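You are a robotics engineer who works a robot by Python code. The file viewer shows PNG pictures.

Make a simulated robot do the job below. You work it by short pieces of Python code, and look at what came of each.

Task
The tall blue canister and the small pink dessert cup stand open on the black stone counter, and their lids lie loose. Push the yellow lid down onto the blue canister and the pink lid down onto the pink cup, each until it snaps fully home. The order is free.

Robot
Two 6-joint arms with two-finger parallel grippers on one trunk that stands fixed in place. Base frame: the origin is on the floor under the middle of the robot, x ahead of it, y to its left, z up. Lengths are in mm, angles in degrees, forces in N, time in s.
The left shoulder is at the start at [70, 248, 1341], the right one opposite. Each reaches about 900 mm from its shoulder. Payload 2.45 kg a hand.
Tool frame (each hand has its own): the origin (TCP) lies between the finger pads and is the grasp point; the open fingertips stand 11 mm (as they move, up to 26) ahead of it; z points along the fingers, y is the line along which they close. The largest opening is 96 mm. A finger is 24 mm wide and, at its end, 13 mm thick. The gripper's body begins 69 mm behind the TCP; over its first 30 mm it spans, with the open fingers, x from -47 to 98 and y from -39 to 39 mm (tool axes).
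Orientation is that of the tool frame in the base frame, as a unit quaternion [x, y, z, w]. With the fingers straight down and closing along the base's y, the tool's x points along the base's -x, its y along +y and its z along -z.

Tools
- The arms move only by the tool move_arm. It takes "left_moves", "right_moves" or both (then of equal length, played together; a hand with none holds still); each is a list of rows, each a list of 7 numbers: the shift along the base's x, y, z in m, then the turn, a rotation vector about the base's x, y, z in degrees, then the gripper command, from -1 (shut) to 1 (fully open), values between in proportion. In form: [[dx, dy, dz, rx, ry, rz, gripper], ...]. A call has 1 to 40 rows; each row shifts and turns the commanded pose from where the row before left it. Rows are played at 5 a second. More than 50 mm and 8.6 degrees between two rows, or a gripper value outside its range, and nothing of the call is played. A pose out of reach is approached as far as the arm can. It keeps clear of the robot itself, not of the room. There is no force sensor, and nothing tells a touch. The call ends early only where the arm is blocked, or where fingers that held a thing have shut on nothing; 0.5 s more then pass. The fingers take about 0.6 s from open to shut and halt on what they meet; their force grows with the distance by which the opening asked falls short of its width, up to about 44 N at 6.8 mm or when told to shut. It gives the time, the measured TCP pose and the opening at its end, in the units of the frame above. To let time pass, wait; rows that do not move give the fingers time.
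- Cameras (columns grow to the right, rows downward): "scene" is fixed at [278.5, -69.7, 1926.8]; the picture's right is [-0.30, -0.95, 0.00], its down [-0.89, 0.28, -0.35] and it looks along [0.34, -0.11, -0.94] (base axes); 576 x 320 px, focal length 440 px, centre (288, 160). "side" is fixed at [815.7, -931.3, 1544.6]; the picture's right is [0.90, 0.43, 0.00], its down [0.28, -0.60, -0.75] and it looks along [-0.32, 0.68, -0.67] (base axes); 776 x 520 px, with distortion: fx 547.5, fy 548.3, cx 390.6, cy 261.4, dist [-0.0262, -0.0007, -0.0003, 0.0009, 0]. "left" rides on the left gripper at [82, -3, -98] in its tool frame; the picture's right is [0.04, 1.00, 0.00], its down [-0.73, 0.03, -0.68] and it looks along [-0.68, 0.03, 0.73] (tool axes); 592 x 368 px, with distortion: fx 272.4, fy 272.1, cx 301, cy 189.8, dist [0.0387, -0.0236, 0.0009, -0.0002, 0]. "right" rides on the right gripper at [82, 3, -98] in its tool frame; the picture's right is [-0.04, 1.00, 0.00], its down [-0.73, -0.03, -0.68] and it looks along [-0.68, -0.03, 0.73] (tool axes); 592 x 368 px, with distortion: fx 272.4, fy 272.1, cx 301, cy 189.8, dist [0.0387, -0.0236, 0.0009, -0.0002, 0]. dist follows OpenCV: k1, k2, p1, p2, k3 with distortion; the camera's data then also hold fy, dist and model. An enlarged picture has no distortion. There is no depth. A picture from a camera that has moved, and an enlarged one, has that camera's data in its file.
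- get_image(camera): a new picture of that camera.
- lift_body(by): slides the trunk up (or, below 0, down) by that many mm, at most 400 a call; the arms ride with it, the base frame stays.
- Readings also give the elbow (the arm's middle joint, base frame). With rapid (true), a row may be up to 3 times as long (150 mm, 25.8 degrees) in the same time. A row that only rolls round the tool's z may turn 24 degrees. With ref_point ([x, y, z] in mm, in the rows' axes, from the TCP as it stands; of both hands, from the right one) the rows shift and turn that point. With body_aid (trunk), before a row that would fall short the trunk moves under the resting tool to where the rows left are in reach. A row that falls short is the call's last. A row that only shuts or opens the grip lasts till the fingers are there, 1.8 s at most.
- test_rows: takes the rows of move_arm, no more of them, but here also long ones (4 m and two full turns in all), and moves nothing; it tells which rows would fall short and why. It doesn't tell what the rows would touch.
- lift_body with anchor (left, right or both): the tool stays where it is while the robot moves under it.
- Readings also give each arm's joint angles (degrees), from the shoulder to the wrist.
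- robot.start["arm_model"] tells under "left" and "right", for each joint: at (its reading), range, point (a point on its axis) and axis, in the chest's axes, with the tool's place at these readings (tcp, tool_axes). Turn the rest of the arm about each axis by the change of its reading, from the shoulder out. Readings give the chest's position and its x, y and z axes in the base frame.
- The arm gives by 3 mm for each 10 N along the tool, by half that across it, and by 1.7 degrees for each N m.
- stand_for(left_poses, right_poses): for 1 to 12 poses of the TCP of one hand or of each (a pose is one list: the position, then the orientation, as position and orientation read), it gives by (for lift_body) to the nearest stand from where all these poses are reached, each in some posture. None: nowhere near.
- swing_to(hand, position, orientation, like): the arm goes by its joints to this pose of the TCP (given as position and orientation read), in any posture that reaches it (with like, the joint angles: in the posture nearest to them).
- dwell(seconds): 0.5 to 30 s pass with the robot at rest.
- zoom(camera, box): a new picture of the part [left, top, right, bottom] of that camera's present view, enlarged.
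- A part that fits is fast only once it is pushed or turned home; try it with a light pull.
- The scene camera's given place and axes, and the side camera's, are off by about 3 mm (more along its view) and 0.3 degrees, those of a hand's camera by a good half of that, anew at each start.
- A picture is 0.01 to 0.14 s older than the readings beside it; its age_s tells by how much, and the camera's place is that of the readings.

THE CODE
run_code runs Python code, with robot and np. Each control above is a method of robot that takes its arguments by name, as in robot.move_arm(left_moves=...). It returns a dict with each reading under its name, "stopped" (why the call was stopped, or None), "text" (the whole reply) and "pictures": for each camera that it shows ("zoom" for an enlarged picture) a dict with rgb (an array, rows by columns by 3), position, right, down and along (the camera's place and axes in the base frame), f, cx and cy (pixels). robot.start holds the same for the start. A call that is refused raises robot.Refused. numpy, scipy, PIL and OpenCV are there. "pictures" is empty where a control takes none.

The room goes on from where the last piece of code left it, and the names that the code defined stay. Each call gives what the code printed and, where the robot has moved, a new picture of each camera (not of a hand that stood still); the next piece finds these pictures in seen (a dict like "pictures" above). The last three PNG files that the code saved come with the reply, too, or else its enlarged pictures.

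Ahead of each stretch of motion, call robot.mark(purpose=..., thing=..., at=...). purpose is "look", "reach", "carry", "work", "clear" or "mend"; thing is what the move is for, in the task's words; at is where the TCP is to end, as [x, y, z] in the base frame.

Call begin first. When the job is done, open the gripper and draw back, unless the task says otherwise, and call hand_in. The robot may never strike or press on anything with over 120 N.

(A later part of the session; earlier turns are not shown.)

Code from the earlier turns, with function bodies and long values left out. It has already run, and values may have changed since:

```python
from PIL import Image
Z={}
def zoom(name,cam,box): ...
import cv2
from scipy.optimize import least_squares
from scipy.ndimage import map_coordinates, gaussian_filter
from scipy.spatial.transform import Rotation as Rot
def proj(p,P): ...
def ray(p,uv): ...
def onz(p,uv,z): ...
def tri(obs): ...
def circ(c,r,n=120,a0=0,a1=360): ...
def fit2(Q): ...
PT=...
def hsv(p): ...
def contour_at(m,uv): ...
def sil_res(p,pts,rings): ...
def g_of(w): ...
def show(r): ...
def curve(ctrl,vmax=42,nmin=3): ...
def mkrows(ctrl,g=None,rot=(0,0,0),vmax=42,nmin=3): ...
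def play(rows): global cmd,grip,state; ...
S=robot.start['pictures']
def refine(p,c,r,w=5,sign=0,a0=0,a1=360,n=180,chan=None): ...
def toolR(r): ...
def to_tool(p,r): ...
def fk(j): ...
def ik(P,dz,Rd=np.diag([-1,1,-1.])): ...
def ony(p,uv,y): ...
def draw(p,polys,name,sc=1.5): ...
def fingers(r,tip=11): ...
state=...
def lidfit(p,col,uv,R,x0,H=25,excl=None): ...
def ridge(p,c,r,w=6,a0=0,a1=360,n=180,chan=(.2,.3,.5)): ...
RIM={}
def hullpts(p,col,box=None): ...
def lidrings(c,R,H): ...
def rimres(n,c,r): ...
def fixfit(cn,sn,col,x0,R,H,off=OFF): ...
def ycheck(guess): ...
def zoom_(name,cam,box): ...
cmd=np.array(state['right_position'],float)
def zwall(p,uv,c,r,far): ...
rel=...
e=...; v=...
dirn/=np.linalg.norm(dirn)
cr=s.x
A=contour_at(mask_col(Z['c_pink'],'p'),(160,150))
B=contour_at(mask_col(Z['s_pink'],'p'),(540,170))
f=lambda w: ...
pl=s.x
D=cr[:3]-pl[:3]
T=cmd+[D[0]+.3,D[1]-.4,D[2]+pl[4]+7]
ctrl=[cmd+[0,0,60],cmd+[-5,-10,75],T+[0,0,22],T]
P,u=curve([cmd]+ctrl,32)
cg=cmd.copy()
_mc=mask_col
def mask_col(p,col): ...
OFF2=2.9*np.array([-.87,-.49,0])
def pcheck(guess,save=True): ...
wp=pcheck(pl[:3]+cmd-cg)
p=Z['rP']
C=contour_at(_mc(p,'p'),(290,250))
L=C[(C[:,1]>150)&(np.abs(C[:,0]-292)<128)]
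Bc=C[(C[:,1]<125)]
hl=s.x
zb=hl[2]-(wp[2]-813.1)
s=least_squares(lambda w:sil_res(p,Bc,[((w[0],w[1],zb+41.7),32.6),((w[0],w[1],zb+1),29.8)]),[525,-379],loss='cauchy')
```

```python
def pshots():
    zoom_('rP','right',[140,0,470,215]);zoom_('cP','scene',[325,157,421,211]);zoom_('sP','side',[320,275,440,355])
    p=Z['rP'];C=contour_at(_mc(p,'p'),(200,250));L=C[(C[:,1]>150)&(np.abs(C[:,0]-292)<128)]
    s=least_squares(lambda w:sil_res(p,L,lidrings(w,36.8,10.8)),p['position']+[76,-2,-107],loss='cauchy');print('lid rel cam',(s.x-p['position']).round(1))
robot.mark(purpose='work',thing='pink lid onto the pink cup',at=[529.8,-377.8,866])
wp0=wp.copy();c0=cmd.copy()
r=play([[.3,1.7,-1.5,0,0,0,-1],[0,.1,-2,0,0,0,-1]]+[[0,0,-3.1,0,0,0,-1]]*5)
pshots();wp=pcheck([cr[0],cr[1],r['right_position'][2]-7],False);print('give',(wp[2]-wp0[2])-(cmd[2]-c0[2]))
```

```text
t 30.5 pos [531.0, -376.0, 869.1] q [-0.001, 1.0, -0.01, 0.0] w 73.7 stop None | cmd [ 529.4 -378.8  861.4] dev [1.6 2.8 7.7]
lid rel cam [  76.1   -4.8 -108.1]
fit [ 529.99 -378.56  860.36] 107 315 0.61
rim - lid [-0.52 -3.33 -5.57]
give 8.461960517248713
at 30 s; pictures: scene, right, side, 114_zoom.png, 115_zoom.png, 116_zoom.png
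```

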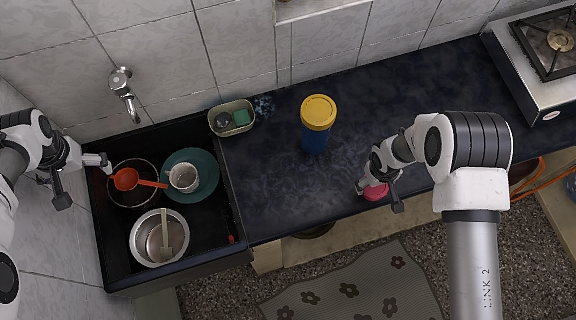

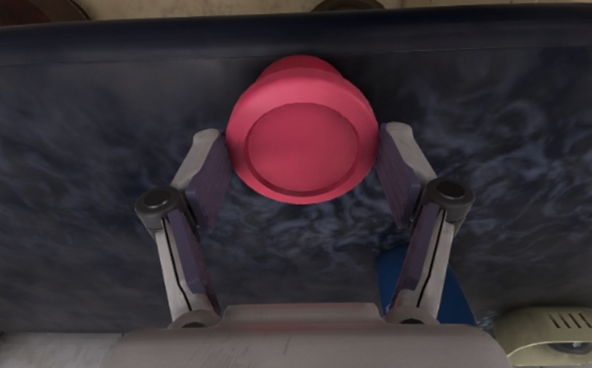

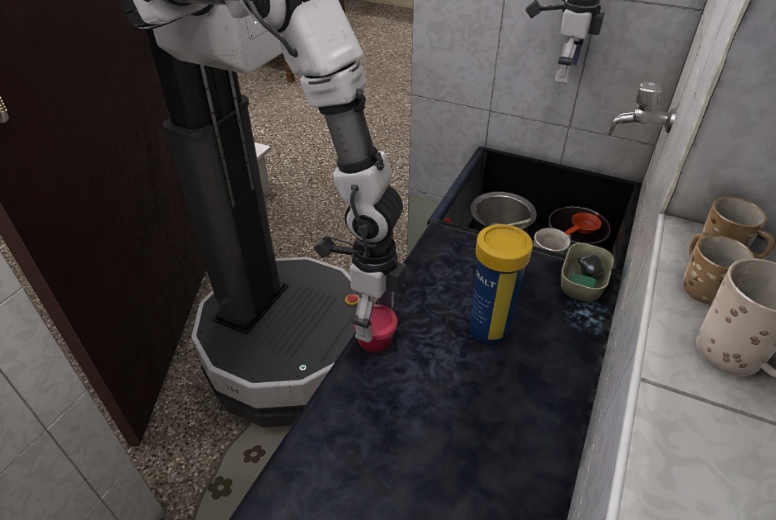

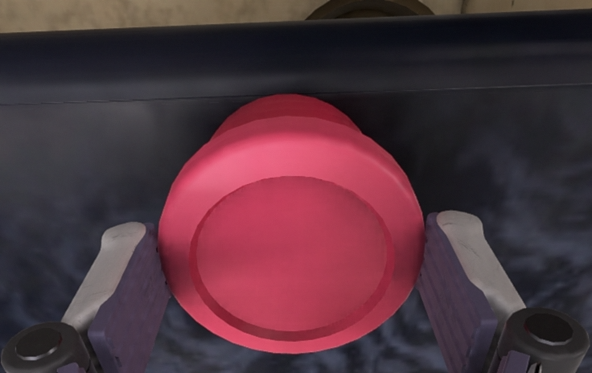

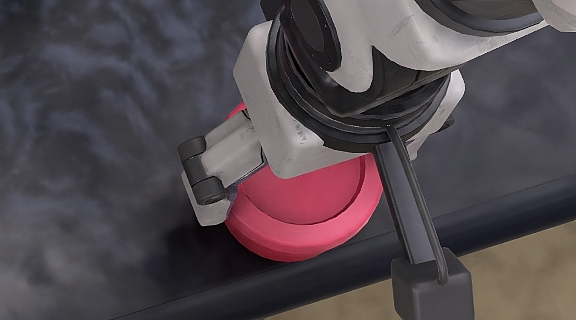

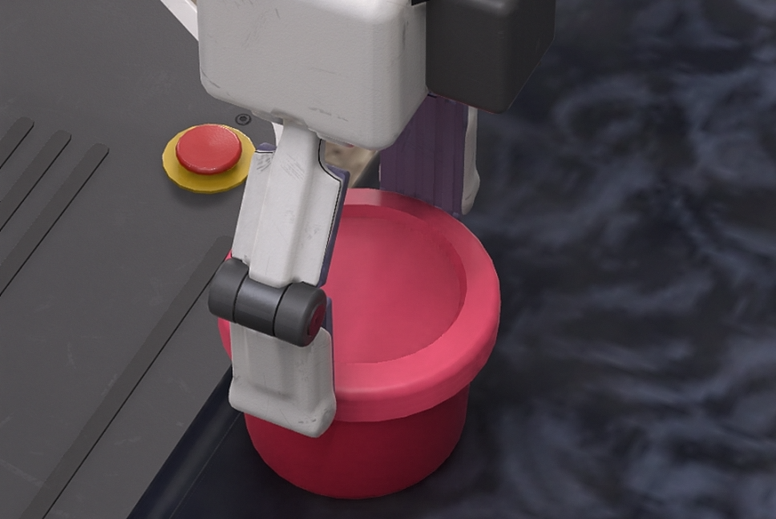

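```python
from scipy.spatial import ConvexHull
def tcirc(c,r,dz,tx,ty,n=180):
    Rm=Rot.from_rotvec(np.radians([tx,ty,0])).as_matrix();return circ((0,0,dz),r,n)@Rm.T+np.array(c)
def hres(p,pts,P3,off=.5):
    E=ConvexHull(proj(p,P3)).equations;return (pts@E[:,:2].T+E[:,2]).max(1)+off
def tlid(c,tx,ty,R=36.9,H=10.6): return np.vstack([tcirc(c,R-1.5,0,tx,ty),tcirc(c,R,-1.5,tx,ty),tcirc(c,R,-H,tx,ty)])
def tiltfit(w0):
    A=hullpts(Z['cP'],'pl');B=hullpts(Z['sP'],'pl');w=np.r_[w0,0,0]
    for th in(9,6,4,2.5,1.5):
        a=A[np.abs(hres(Z['cP'],A,tlid(w[:3],*w[3:])))<th*.7+.5];b=B[np.abs(hres(Z['sP'],B,tlid(w[:3]+OFF2,*w[3:])))<th]
        s=least_squares(lambda w:np.r_[hres(Z['cP'],a,tlid(w[:3],*w[3:])),hres(Z['sP'],b,tlid(w[:3]+OFF2,*w[3:]))],w,loss='cauchy');w=s.x
    print('lid-rim',(w[:3]-cr[:3]).round(2),'tilt',w[3:].round(2),len(a),len(b),np.median(abs(s.fun)).round(2));return w
wt=tiltfit(wp)
def pdraw(wt):
    for n,o,fn,sc in(('sP',OFF2,'a.png',1.5),('cP',0*OFF2,'b.png',2)):
        draw(Z[n],[(tcirc(wt[:3]+o,36.9,-10.6,*wt[3:]),(0,255,0)),(tcirc(wt[:3]+o,27.75,1.6,*wt[3:]),(0,255,255)),(circ(cr[:3]+o,32.6),(255,255,0)),(circ(cr[:3]+o-[0,0,41],29.7),(255,255,0))],fn,sc)
pdraw(wt)
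p=zoom_('rP3','right',[215,45,395,215]);Image.fromarray(p['rgb'].astype(np.uint8)).resize((1184,746),Image.LANCZOS).save('c.png');print(state['text'])
```

```text
lid-rim [0.83 3.64 6.1 ] tilt [-1.68  2.97] 112 404 0.41
clock: 30.5
left_position: [678.4, 250.3, 1080.0]
left_orientation: [0.0, 1.0, 0.0, 0.0]
left_width: 95.9
left_joint angles: [120.3, 0.0, 0.0, 67.8, -0.1, -52.4, 0.0]
left_elbow: [411.0, 246.9, 1454.6]
right_position: [531.0, -376.0, 869.1]
right_orientation: [-0.001, 1.0, -0.01, 0.0]
right_width: 73.7
right_joint angles: [107.5, 18.5, 0.0, 92.4, -25.3, -15.2, 6.6]
right_elbow: [418.0, -368.2, 1368.6]
right joints allow a turn about the tool's z of: [170.0, -170.0]
trunk travel left (down, up): [-774.0, 66.0]
chest position: [2.5, 2.1, 1290.6]
chest axes: [[1.0, 0.0, -0.0017], [0.0, 1.0, -0.0015], [0.0017, 0.0015, 1.0]]
at 30 s; pictures: a.png, b.png, c.png
```

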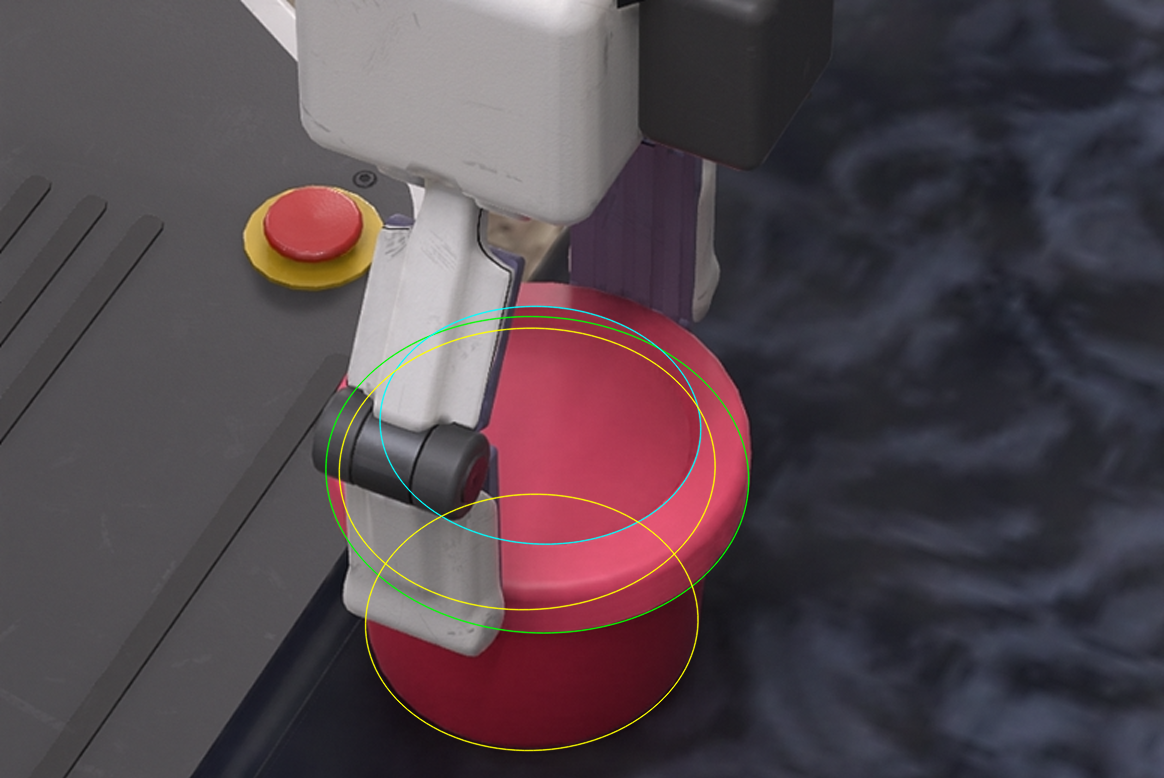

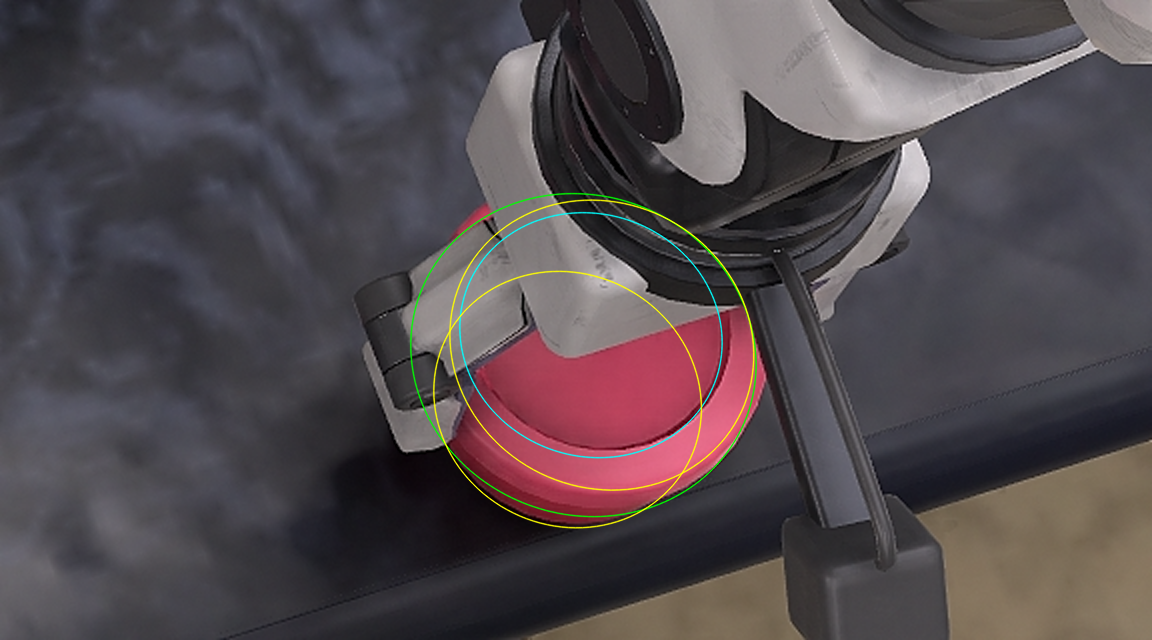

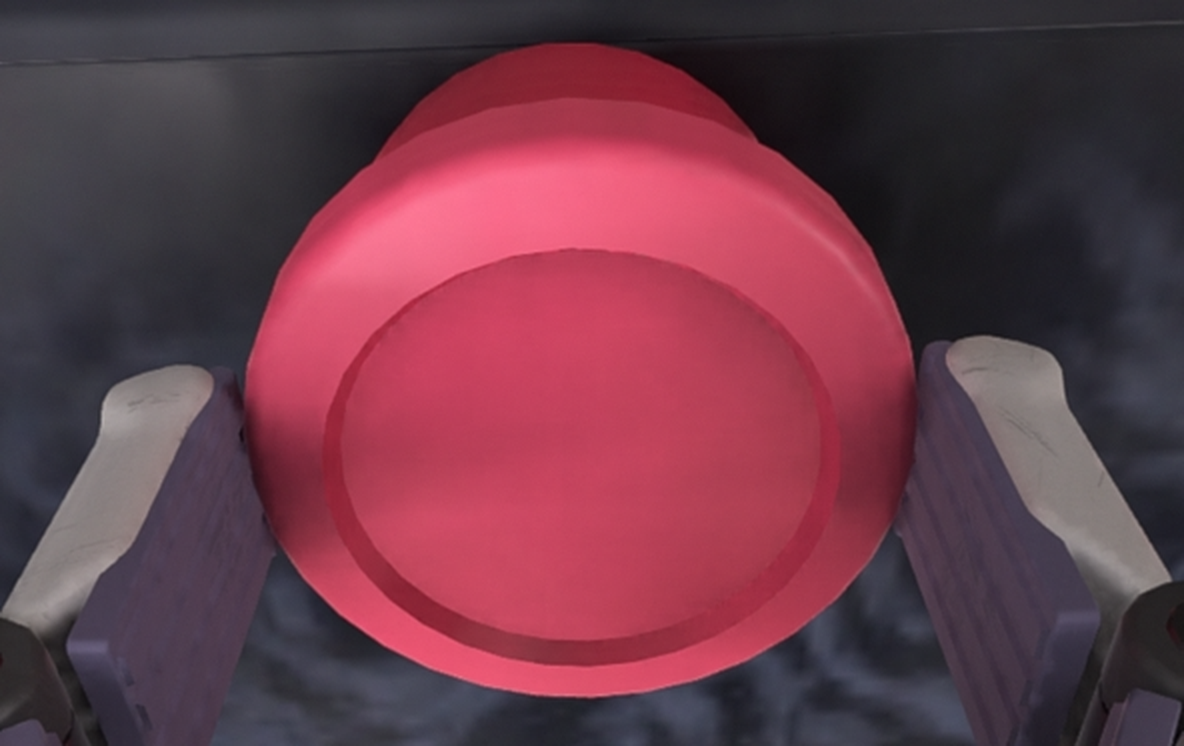

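```python
robot.mark(purpose='mend',thing='pink lid, recentre over the pink cup',at=[530,-378.5,874])
r=play([[0,-.5,6,0,0,0,-1],[-.4,-1,5,0,-1.5,0,-1],[-.6,-.3,2.5,0,-1.5,0,-1]])
pshots();wt=tiltfit([cr[0],cr[1],cr[2]+10.5]);pdraw(wt)
def handtilt(p):
    c=p['position']+toolR(state)@np.array([-76,-2.2,107.]);w=np.r_[c,0,0]
    im=gaussian_filter(p['rgb'].astype(float).mean(2),1.0)
    for W in(9,5,3):
        A=proj(p,tcirc(w[:3],27.75,0,*w[3:]));B=proj(p,tcirc(w[:3],28.2,0,*w[3:]));N=B-A;N/=np.linalg.norm(N,axis=1)[:,None];t=np.linspace(-W,W,8*W+1);E=[]
        for a,nn in zip(A,N):
            Q=a+t[:,None]*nn;E.append(Q[np.argmax(np.gradient(map_coordinates(im,[Q[:,1]-.5,Q[:,0]-.5],order=1)))])
        E=np.array(E);s=least_squares(lambda w:hres(p,E,tcirc(w[:3],27.75,0,*w[3:]),0),w,loss='cauchy');w=s.x
    print('hand cam lid',(w[:3]-p['position']).round(1),'tilt',w[3:].round(2),np.median(abs(s.fun)).round(2));return w
def handcup(p,hl,ztop):
    C=contour_at(_mc(p,'p'),(200,250));Bc=C[(C[:,1]<125)];zb=hl[2]-1-(ztop-813.1)
    s=least_squares(lambda w:sil_res(p,Bc,[((w[0],w[1],zb+41.7),32.6),((w[0],w[1],zb+1),29.8)]),hl[:2],loss='cauchy');print('hand cam lid-cup',(hl[:2]-s.x).round(2))
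hl=handtilt(Z['rP']);handcup(Z['rP'],hl,wt[2]);print('at grasp:');handtilt(Z['rP2'])
Image.fromarray(Z['rP']['rgb'].astype(np.uint8)).save('c.png');print(r['chest position'],r['chest axes'])
```

```text
t 32.0 pos [528.6, -377.7, 872.5] q [0.0, 1.0, 0.001, 0.026] w 73.7 stop None | cmd [ 528.4 -380.6  874.9] dev [ 0.2  2.9 -2.4]
lid rel cam [  81.8   -1.8 -102.6]
lid-rim [ 0.04  0.73 11.18] tilt [-0.24 -1.15] 177 414 0.35
hand cam lid [  82.3   -1.9 -102.3] tilt [ 0.2  -1.04] 0.22
hand cam lid-cup [-0.81  1.54]
at grasp:
hand cam lid [  84.8   -1.  -105.2] tilt [ 2.11 -4.3 ] 1.37
[6.4, -1.3, 1289.9] [[1.0, 0.0, -0.0047], [0.0, 1.0, 0.0007], [0.0047, -0.0007, 1.0]]
at 32 s; pictures: scene, right, side, a.png, b.png, c.png
```

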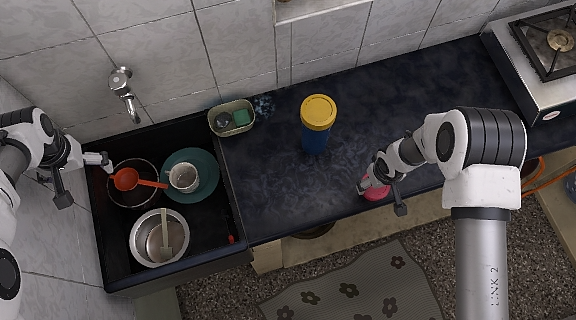

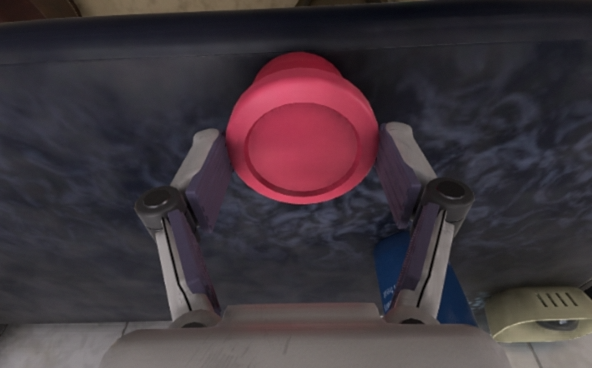

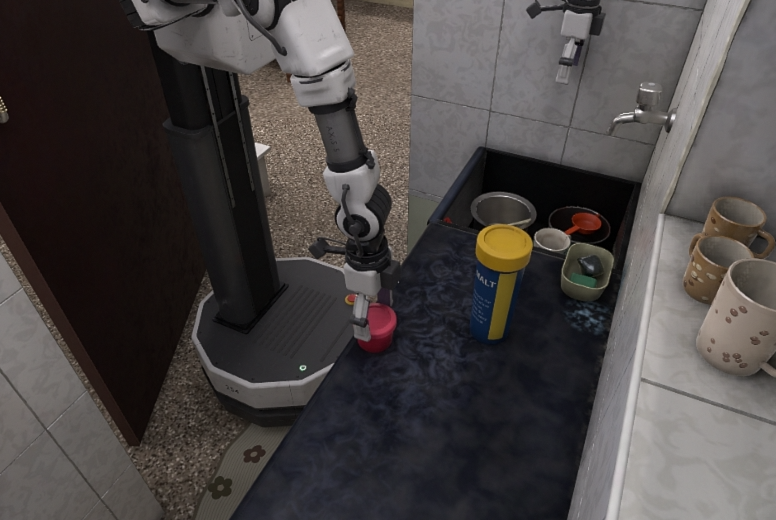

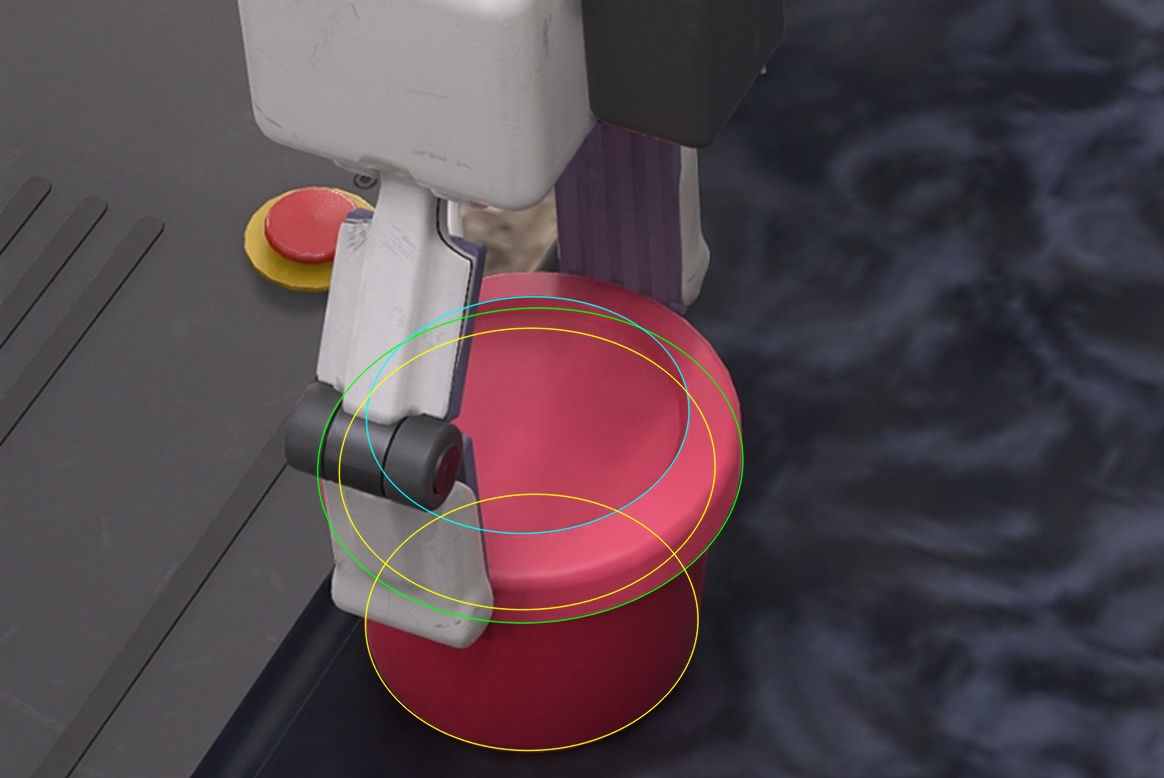

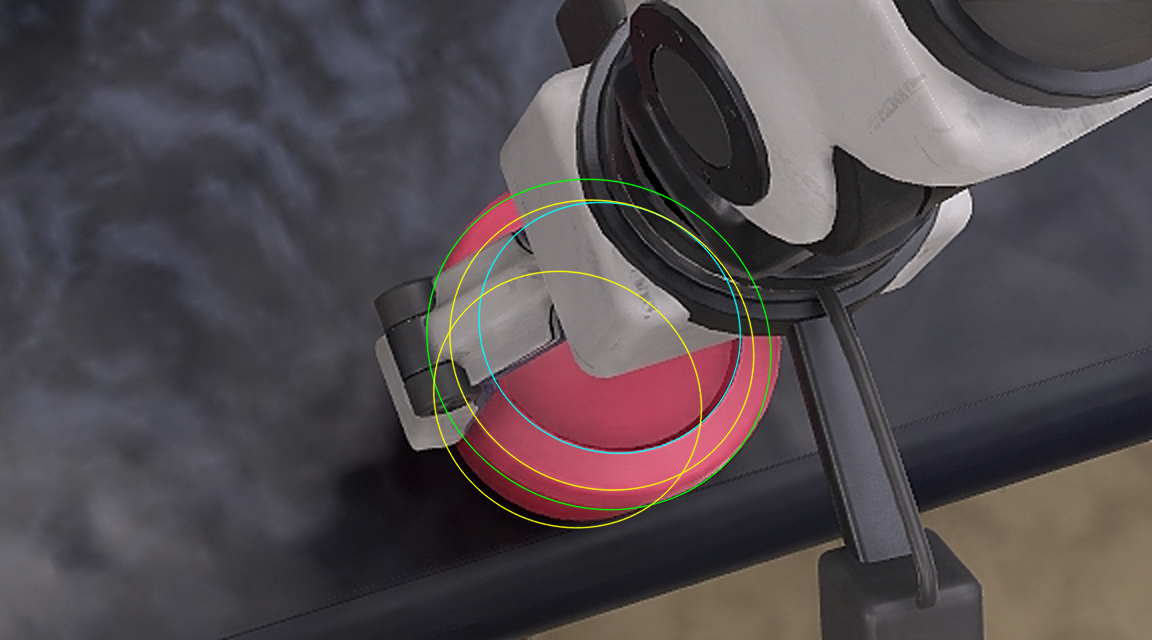

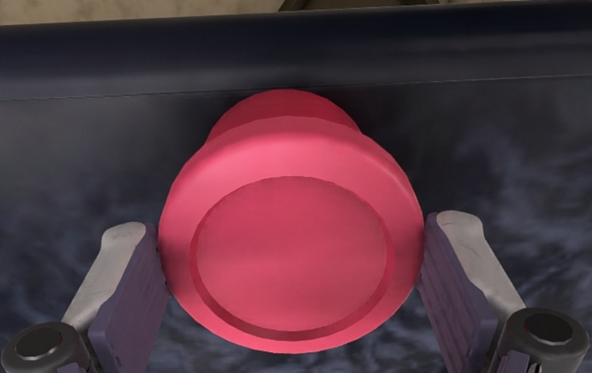

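```python
robot.mark(purpose='work',thing='pink lid onto the pink cup',at=[529,-378.7,866])
z1=wt[2];c1=cmd.copy()
r=play([[.4,-1.0,-1,0,.9,0,-1],[0,-.1,-2.5,0,0,0,-1],[0,0,-2.5,0,0,0,-1]])
pshots();wt=tiltfit([cr[0],cr[1],cr[2]+5.5]);pdraw(wt);print('give',(wt[2]-z1)-(cmd[2]-c1[2]))
hl=handtilt(Z['rP']);handcup(Z['rP'],hl,wt[2])
Image.fromarray(Z['rP']['rgb'].astype(np.uint8)).save('c.png');print(r['chest position'],r['chest axes'])
```

```text
t 32.9 pos [528.4, -377.5, 867.7] q [-0.001, 1.0, -0.001, 0.02] w 73.7 stop None | cmd [ 528.8 -381.7  868.9] dev [-0.4  4.2 -1.2]
lid rel cam [  80.5   -2.5 -104.2]
lid-rim [-0.84  0.59  6.88] tilt [-0.45 -0.43] 135 413 0.43
give 1.7053542228237575
hand cam lid [  80.9   -2.4 -103.4] tilt [-0.08 -0.23] 0.23
hand cam lid-cup [-0.5   0.21]
[6.0, -1.0, 1290.0] [[1.0, 0.0, -0.0044], [0.0, 1.0, 0.0004], [0.0044, -0.0004, 1.0]]
at 33 s; pictures: scene, right, side, a.png, b.png, c.png
```

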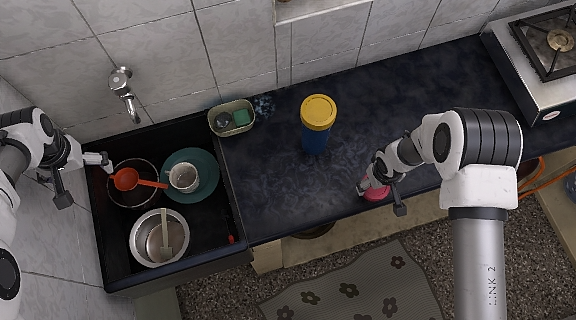

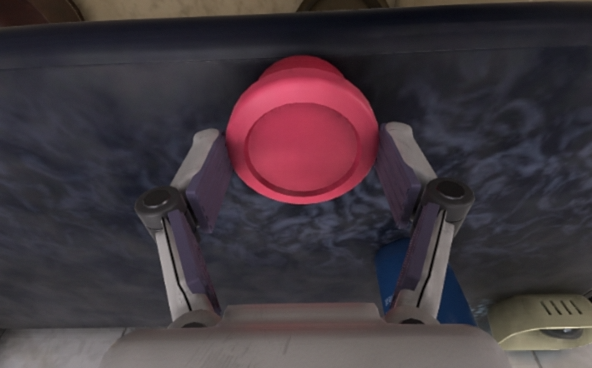

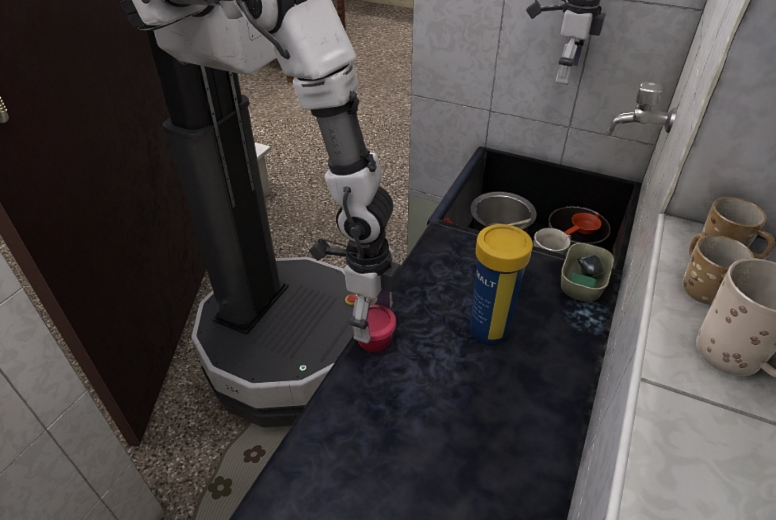

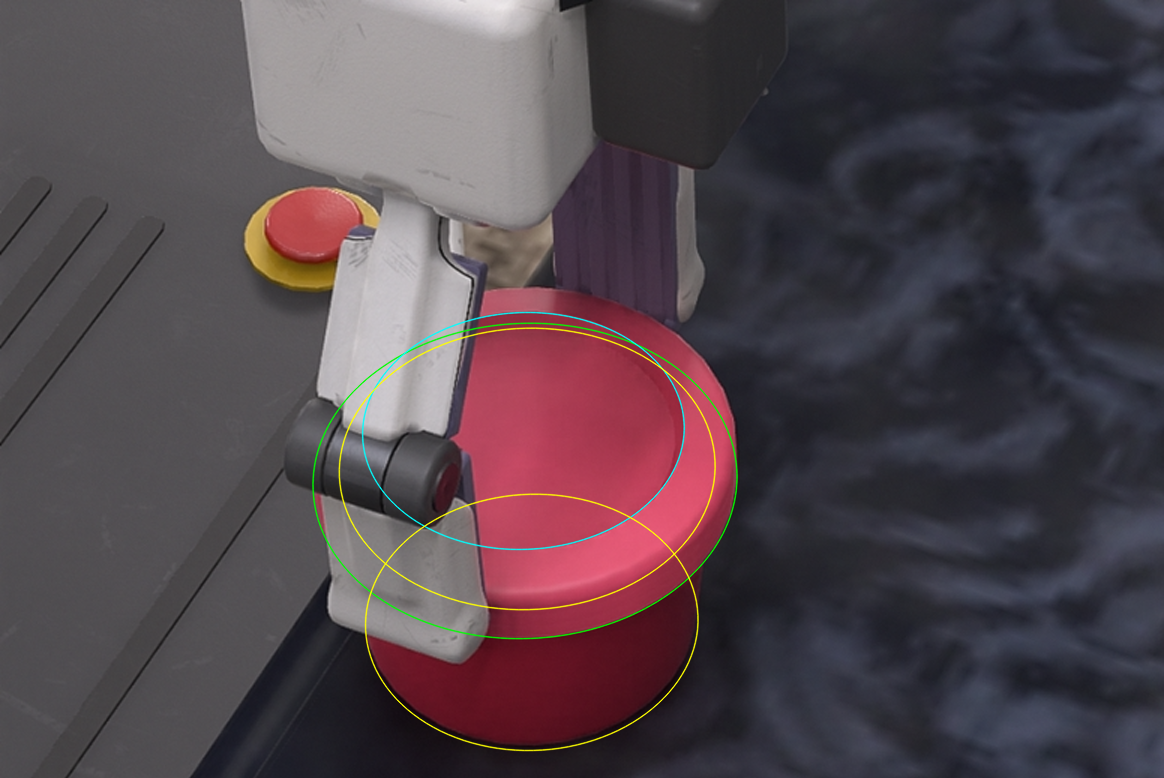

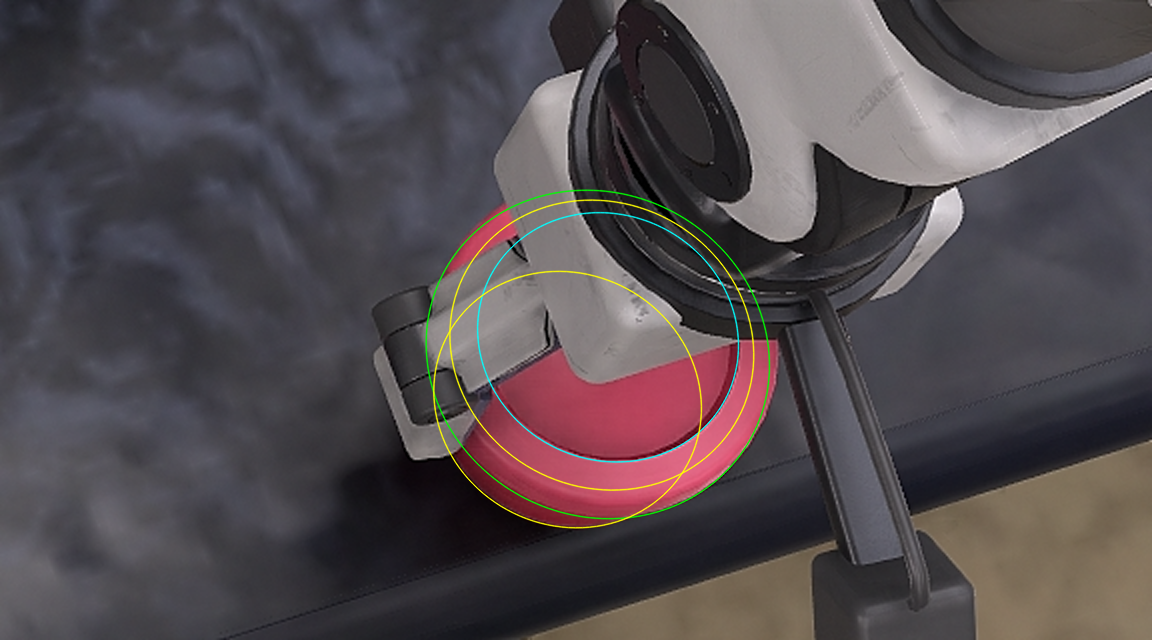

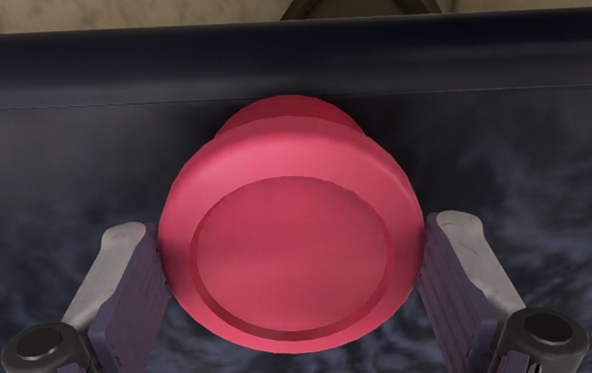

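```python
robot.mark(purpose='work',thing='pink lid onto the pink cup',at=[529,-378.5,864])
r=play([[.2,-.55,-2.3,0,0,0,-1]]*4)
pshots();wt=tiltfit([cr[0],cr[1],cr[2]+4.5]);pdraw(wt);print('give',(wt[2]-z1)-(cmd[2]-c1[2]))
hl=handtilt(Z['rP']);handcup(Z['rP'],hl,wt[2])
Image.fromarray(Z['rP']['rgb'].astype(np.uint8)).save('c.png');print(r['chest position'],r['chest axes'])
```

```text
t 33.9 pos [528.7, -378.1, 866.4] q [-0.001, 1.0, 0.002, 0.019] w 73.7 stop None | cmd [ 529.6 -383.9  859.7] dev [-0.9  5.8  6.7]
lid rel cam [  80.4   -1.8 -104.1]
lid-rim [-0.41  0.02  5.48] tilt [-0.3   0.07] 141 411 0.37
give 9.499231564432876
hand cam lid [  80.9   -1.7 -103.3] tilt [ 0.21 -0.14] 0.23
hand cam lid-cup [-0.17 -0.12]
[4.2, 1.3, 1291.1] [[1.0, 0.0001, -0.0028], [-0.0001, 1.0, -0.0011], [0.0028, 0.0011, 1.0]]
at 34 s; pictures: scene, side, a.png, b.png, c.png
```

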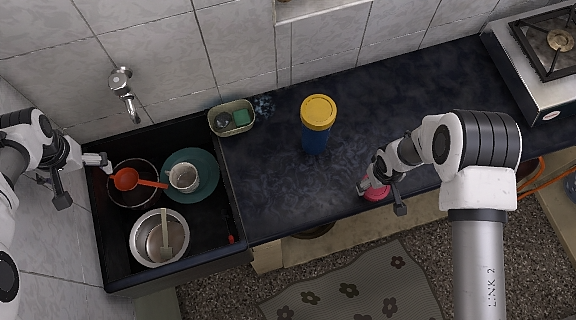

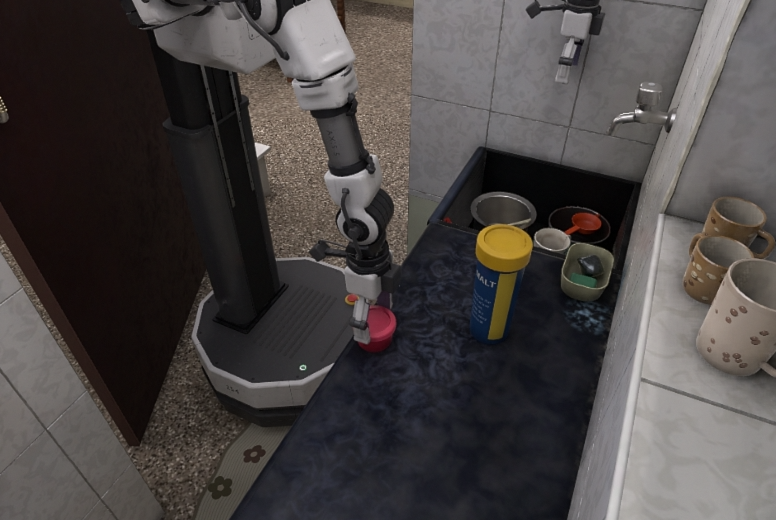

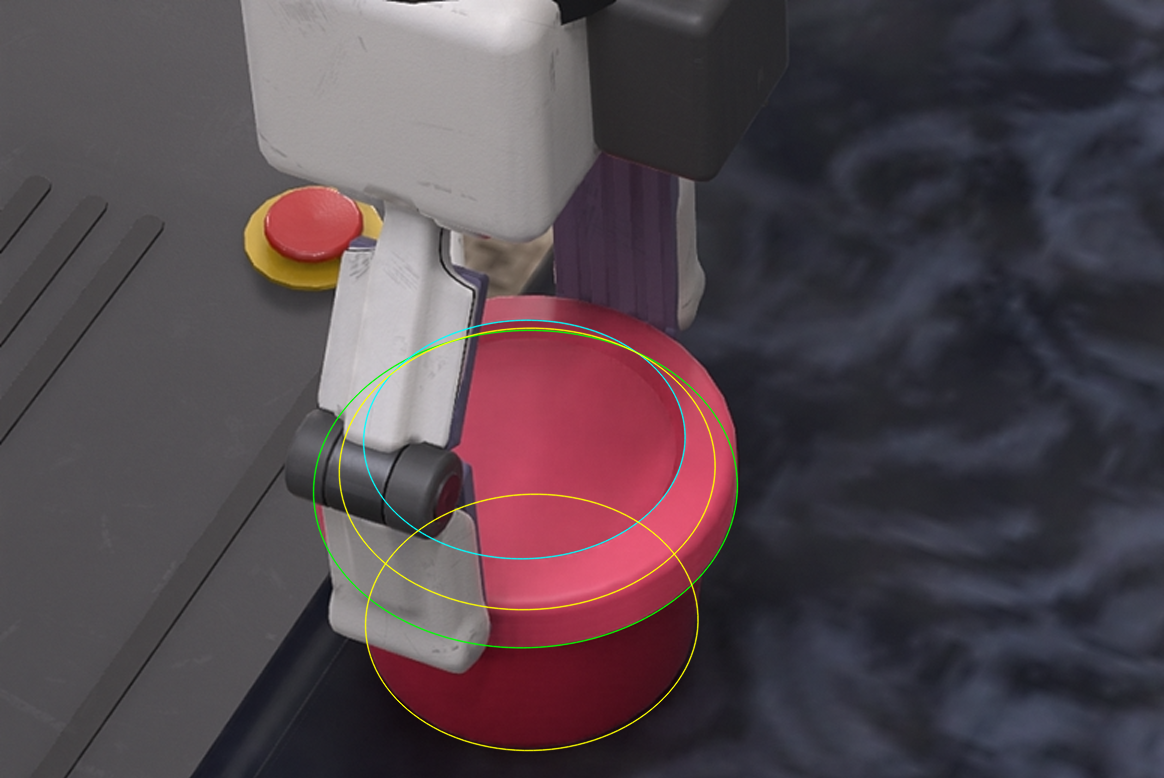

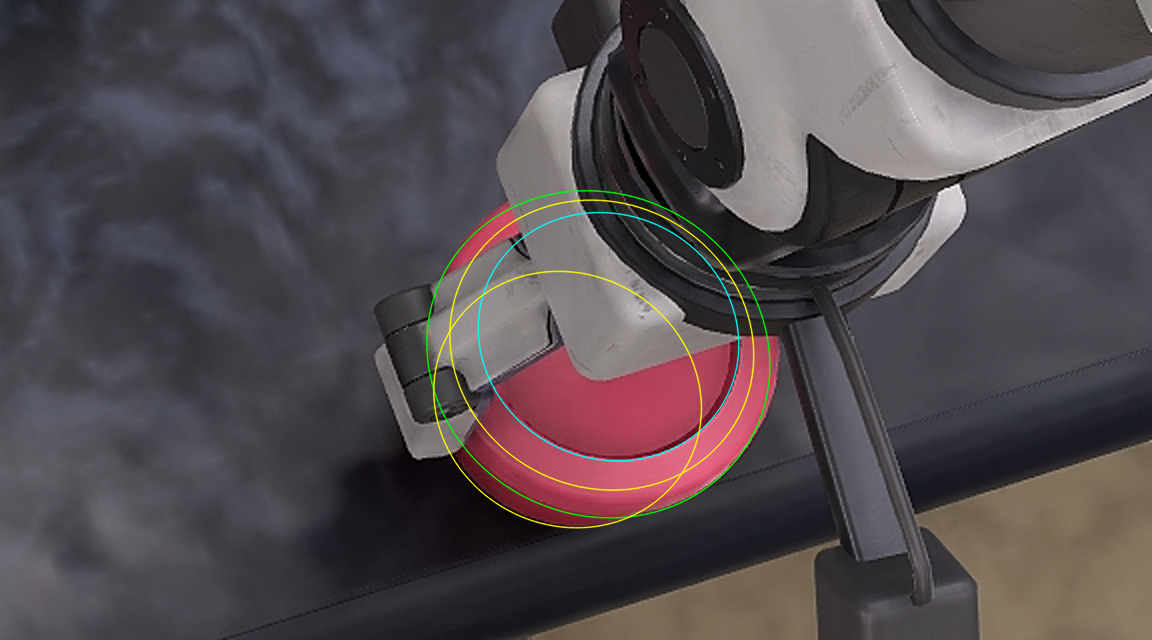

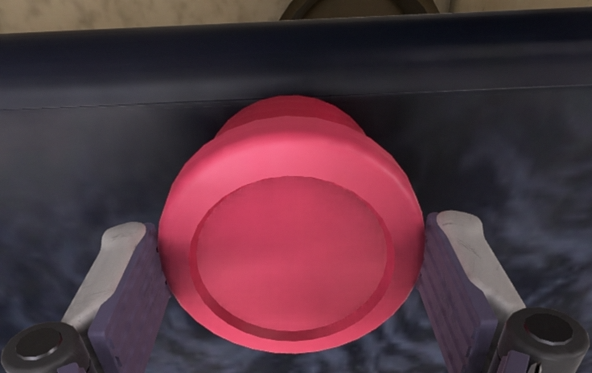

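```python
robot.mark(purpose='work',thing='pink lid, press fully home',at=[529,-378.5,864])
r=play([[.1,-.4,-2.5,0,0,0,-1]]*2)
pshots();wt=tiltfit([cr[0],cr[1],cr[2]+5]);print('give',(wt[2]-z1)-(cmd[2]-c1[2]))
hl=handtilt(Z['rP']);Z['sPp']=Z['sP'];Z['rPp']=Z['rP']
slip=(hl[2]-Z['rP']['position'][2])+103.3;up=(wt[2]-z1)-(cmd[2]-c1[2])-slip+3.5;print('slip',slip,'up',up)
up=float(np.clip(up,12,19))
robot.mark(purpose='work',thing='pink lid, light pull to check',at=[529,-378.5,869])
r=play([[-.2,.7,up/4,0,0,0,-1]]*4)
pshots();wt=tiltfit([cr[0],cr[1],cr[2]+9]);hl=handtilt(Z['rP'])
Image.fromarray(np.hstack([Z[n]['rgb'][:,130:600] for n in('sPp','sP')]).astype(np.uint8)).resize((1410,778),Image.LANCZOS).save('a.png')
Image.fromarray(np.hstack([Z[n]['rgb'] for n in('rPp','rP')]).astype(np.uint8)).save('b.png')
```

```text
t 34.6 pos [528.9, -379.0, 867.0] q [-0.001, 1.0, 0.001, 0.021] w 73.7 stop None | cmd [ 529.8 -384.7  854.7] dev [-0.9  5.7 12.3]
lid rel cam [  80.8   -1.4 -103.8]
lid-rim [-0.28 -0.71  5.42] tilt [-0.24 -0.04] 131 415 0.41
give 14.446048062555178
hand cam lid [  81.3   -1.5 -103.1] tilt [ 0.29 -0.27] 0.21
slip 0.1696631273094198 up 17.77638493524576
t 35.9 pos [529.1, -379.2, 869.7] q [-0.002, 1.0, 0.001, 0.017] w 73.7 stop None | cmd [ 529.  -381.9  872.5] dev [ 0.1  2.7 -2.8]
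lid rel cam [  80.3   -1.7 -104.4]
lid-rim [ 0.17 -1.73  8.8 ] tilt [-0.37  0.21] 126 411 0.38
hand cam lid [  80.8   -1.8 -103.5] tilt [0.15 0.12] 0.23
at 36 s; pictures: scene, right, side, a.png, b.png
```

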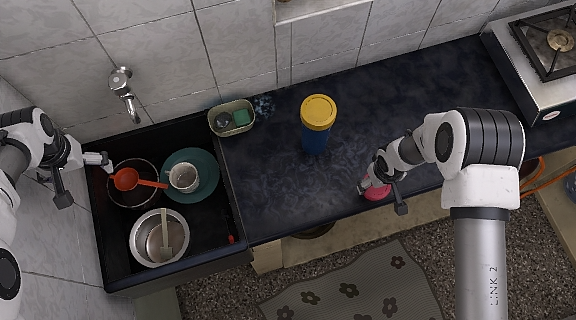

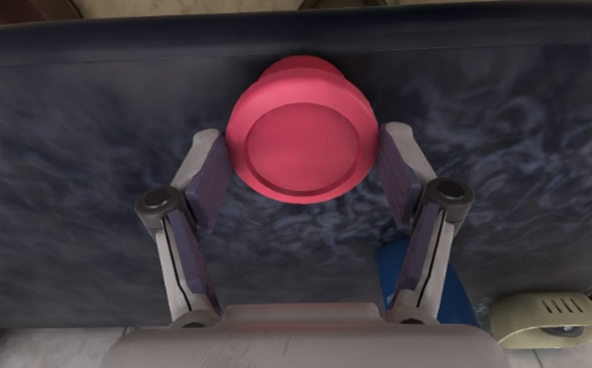

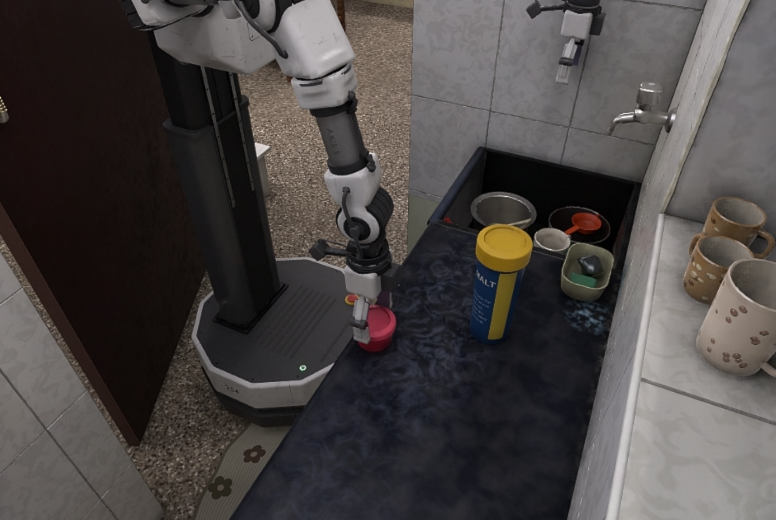

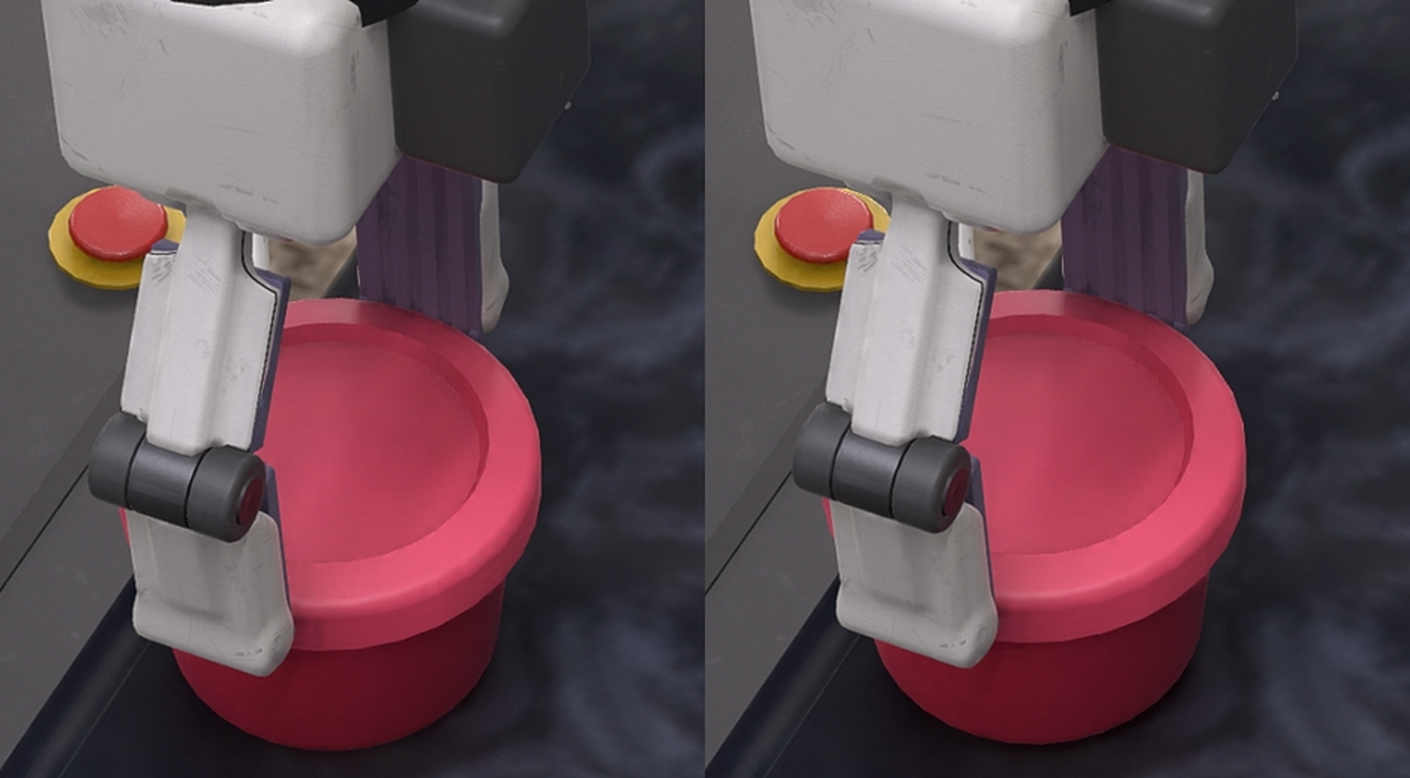

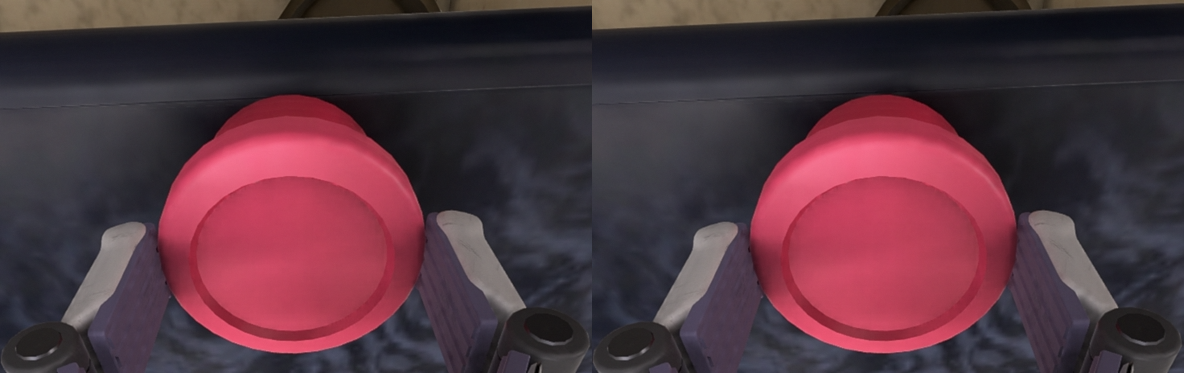

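```python
robot.mark(purpose='carry',thing='pink cup with its lid, back onto the counter',at=[529,-379,866])
r=play([[0,0,-2.2,0,0,0,-1],[0,0,-1.6,0,0,0,-1]])
robot.mark(purpose='clear',thing='pink lid',at=[480,-410,1020])
grip=1.0
r=play([[0,0,0,0,0,0,1]]+mkrows([cmd+[0,0,90],[480,-413,1022]],g=1.0,rot=(0,2.1,0),vmax=42))
zoom_('cP','scene',[325,157,421,211]);zoom_('sP','side',[320,275,440,355]);wt=tiltfit([cr[0],cr[1]-1.5,cr[2]+5.4])
w=ycheck([702,-278,1017])
zoom_('f1','side',[335,215,555,362]);zoom_('f2','scene',[245,88,455,205]);zoom_('f3','side',[335,298,420,355]);
```

```text
t 36.6 pos [529.0, -378.8, 867.1] q [-0.002, 1.0, 0.001, 0.017] w 73.7 stop None | cmd [ 529.  -381.9  868.7] dev [ 0.   3.1 -1.6]
t 38.8 pos [479.2, -413.3, 1022.0] q [-0.002, 1.0, -0.001, 0.0] w 95.8 stop None | cmd [ 480. -413. 1022.] dev [-0.8 -0.3  0. ]
lid-rim [-0.4  -0.99  6.06] tilt [-0.09 -0.39] 313 715 0.36
fit [ 702.38 -278.14 1017.51] 553 586 0.53
rim - lid [ 1.42 -0.88 -6.01]
at 39 s; pictures: scene, right, side, 149_zoom.png, 150_zoom.png, 151_zoom.png
```

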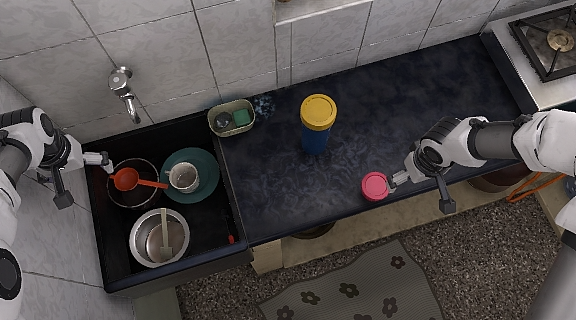

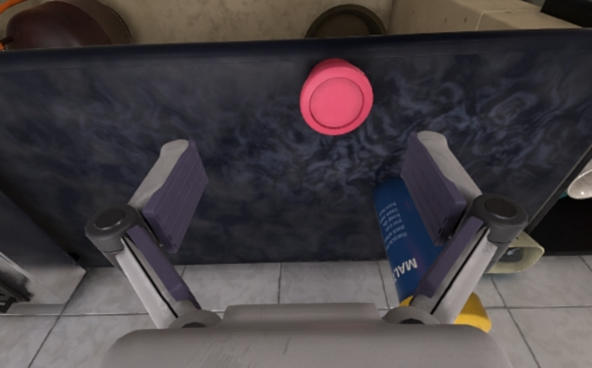

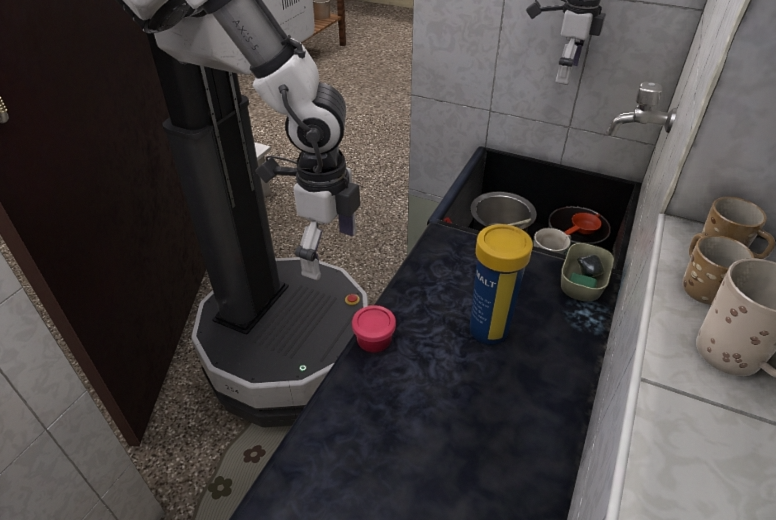

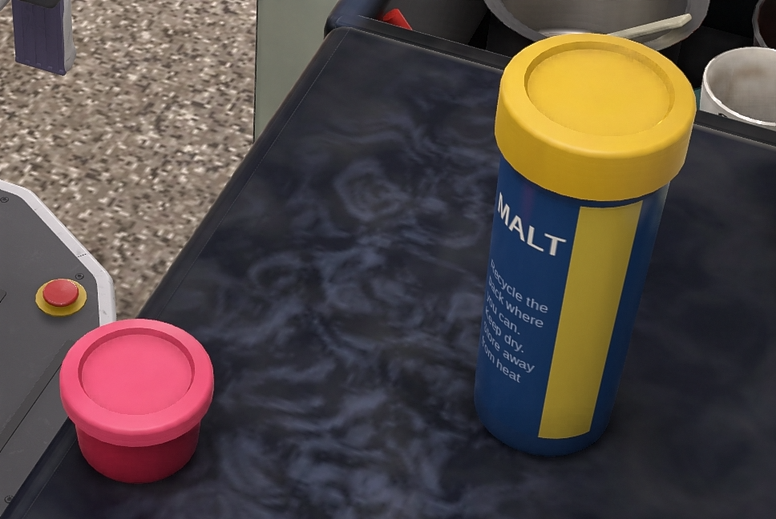

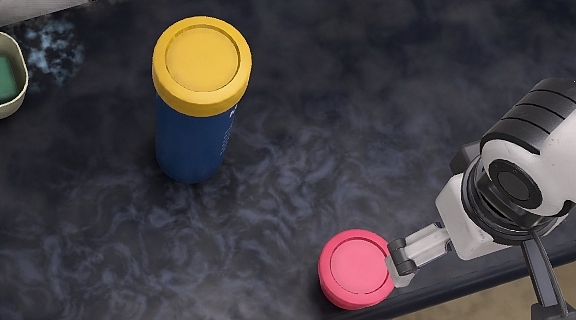

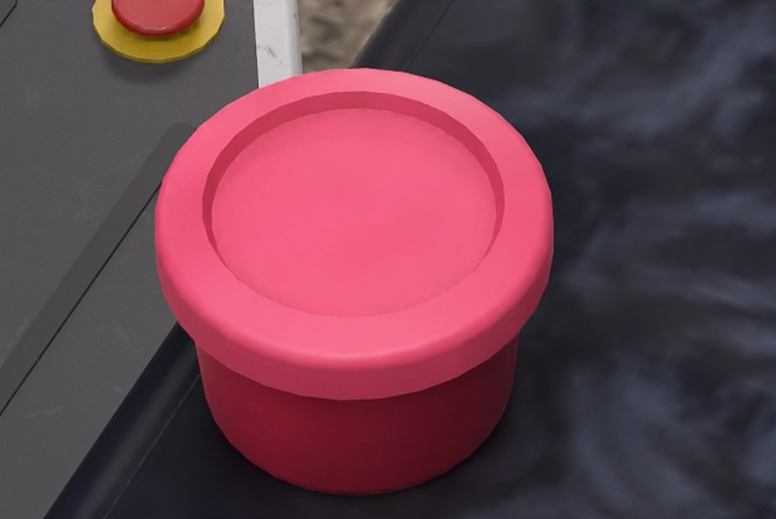

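Request:
hand_in()

```text
Handed in.
```

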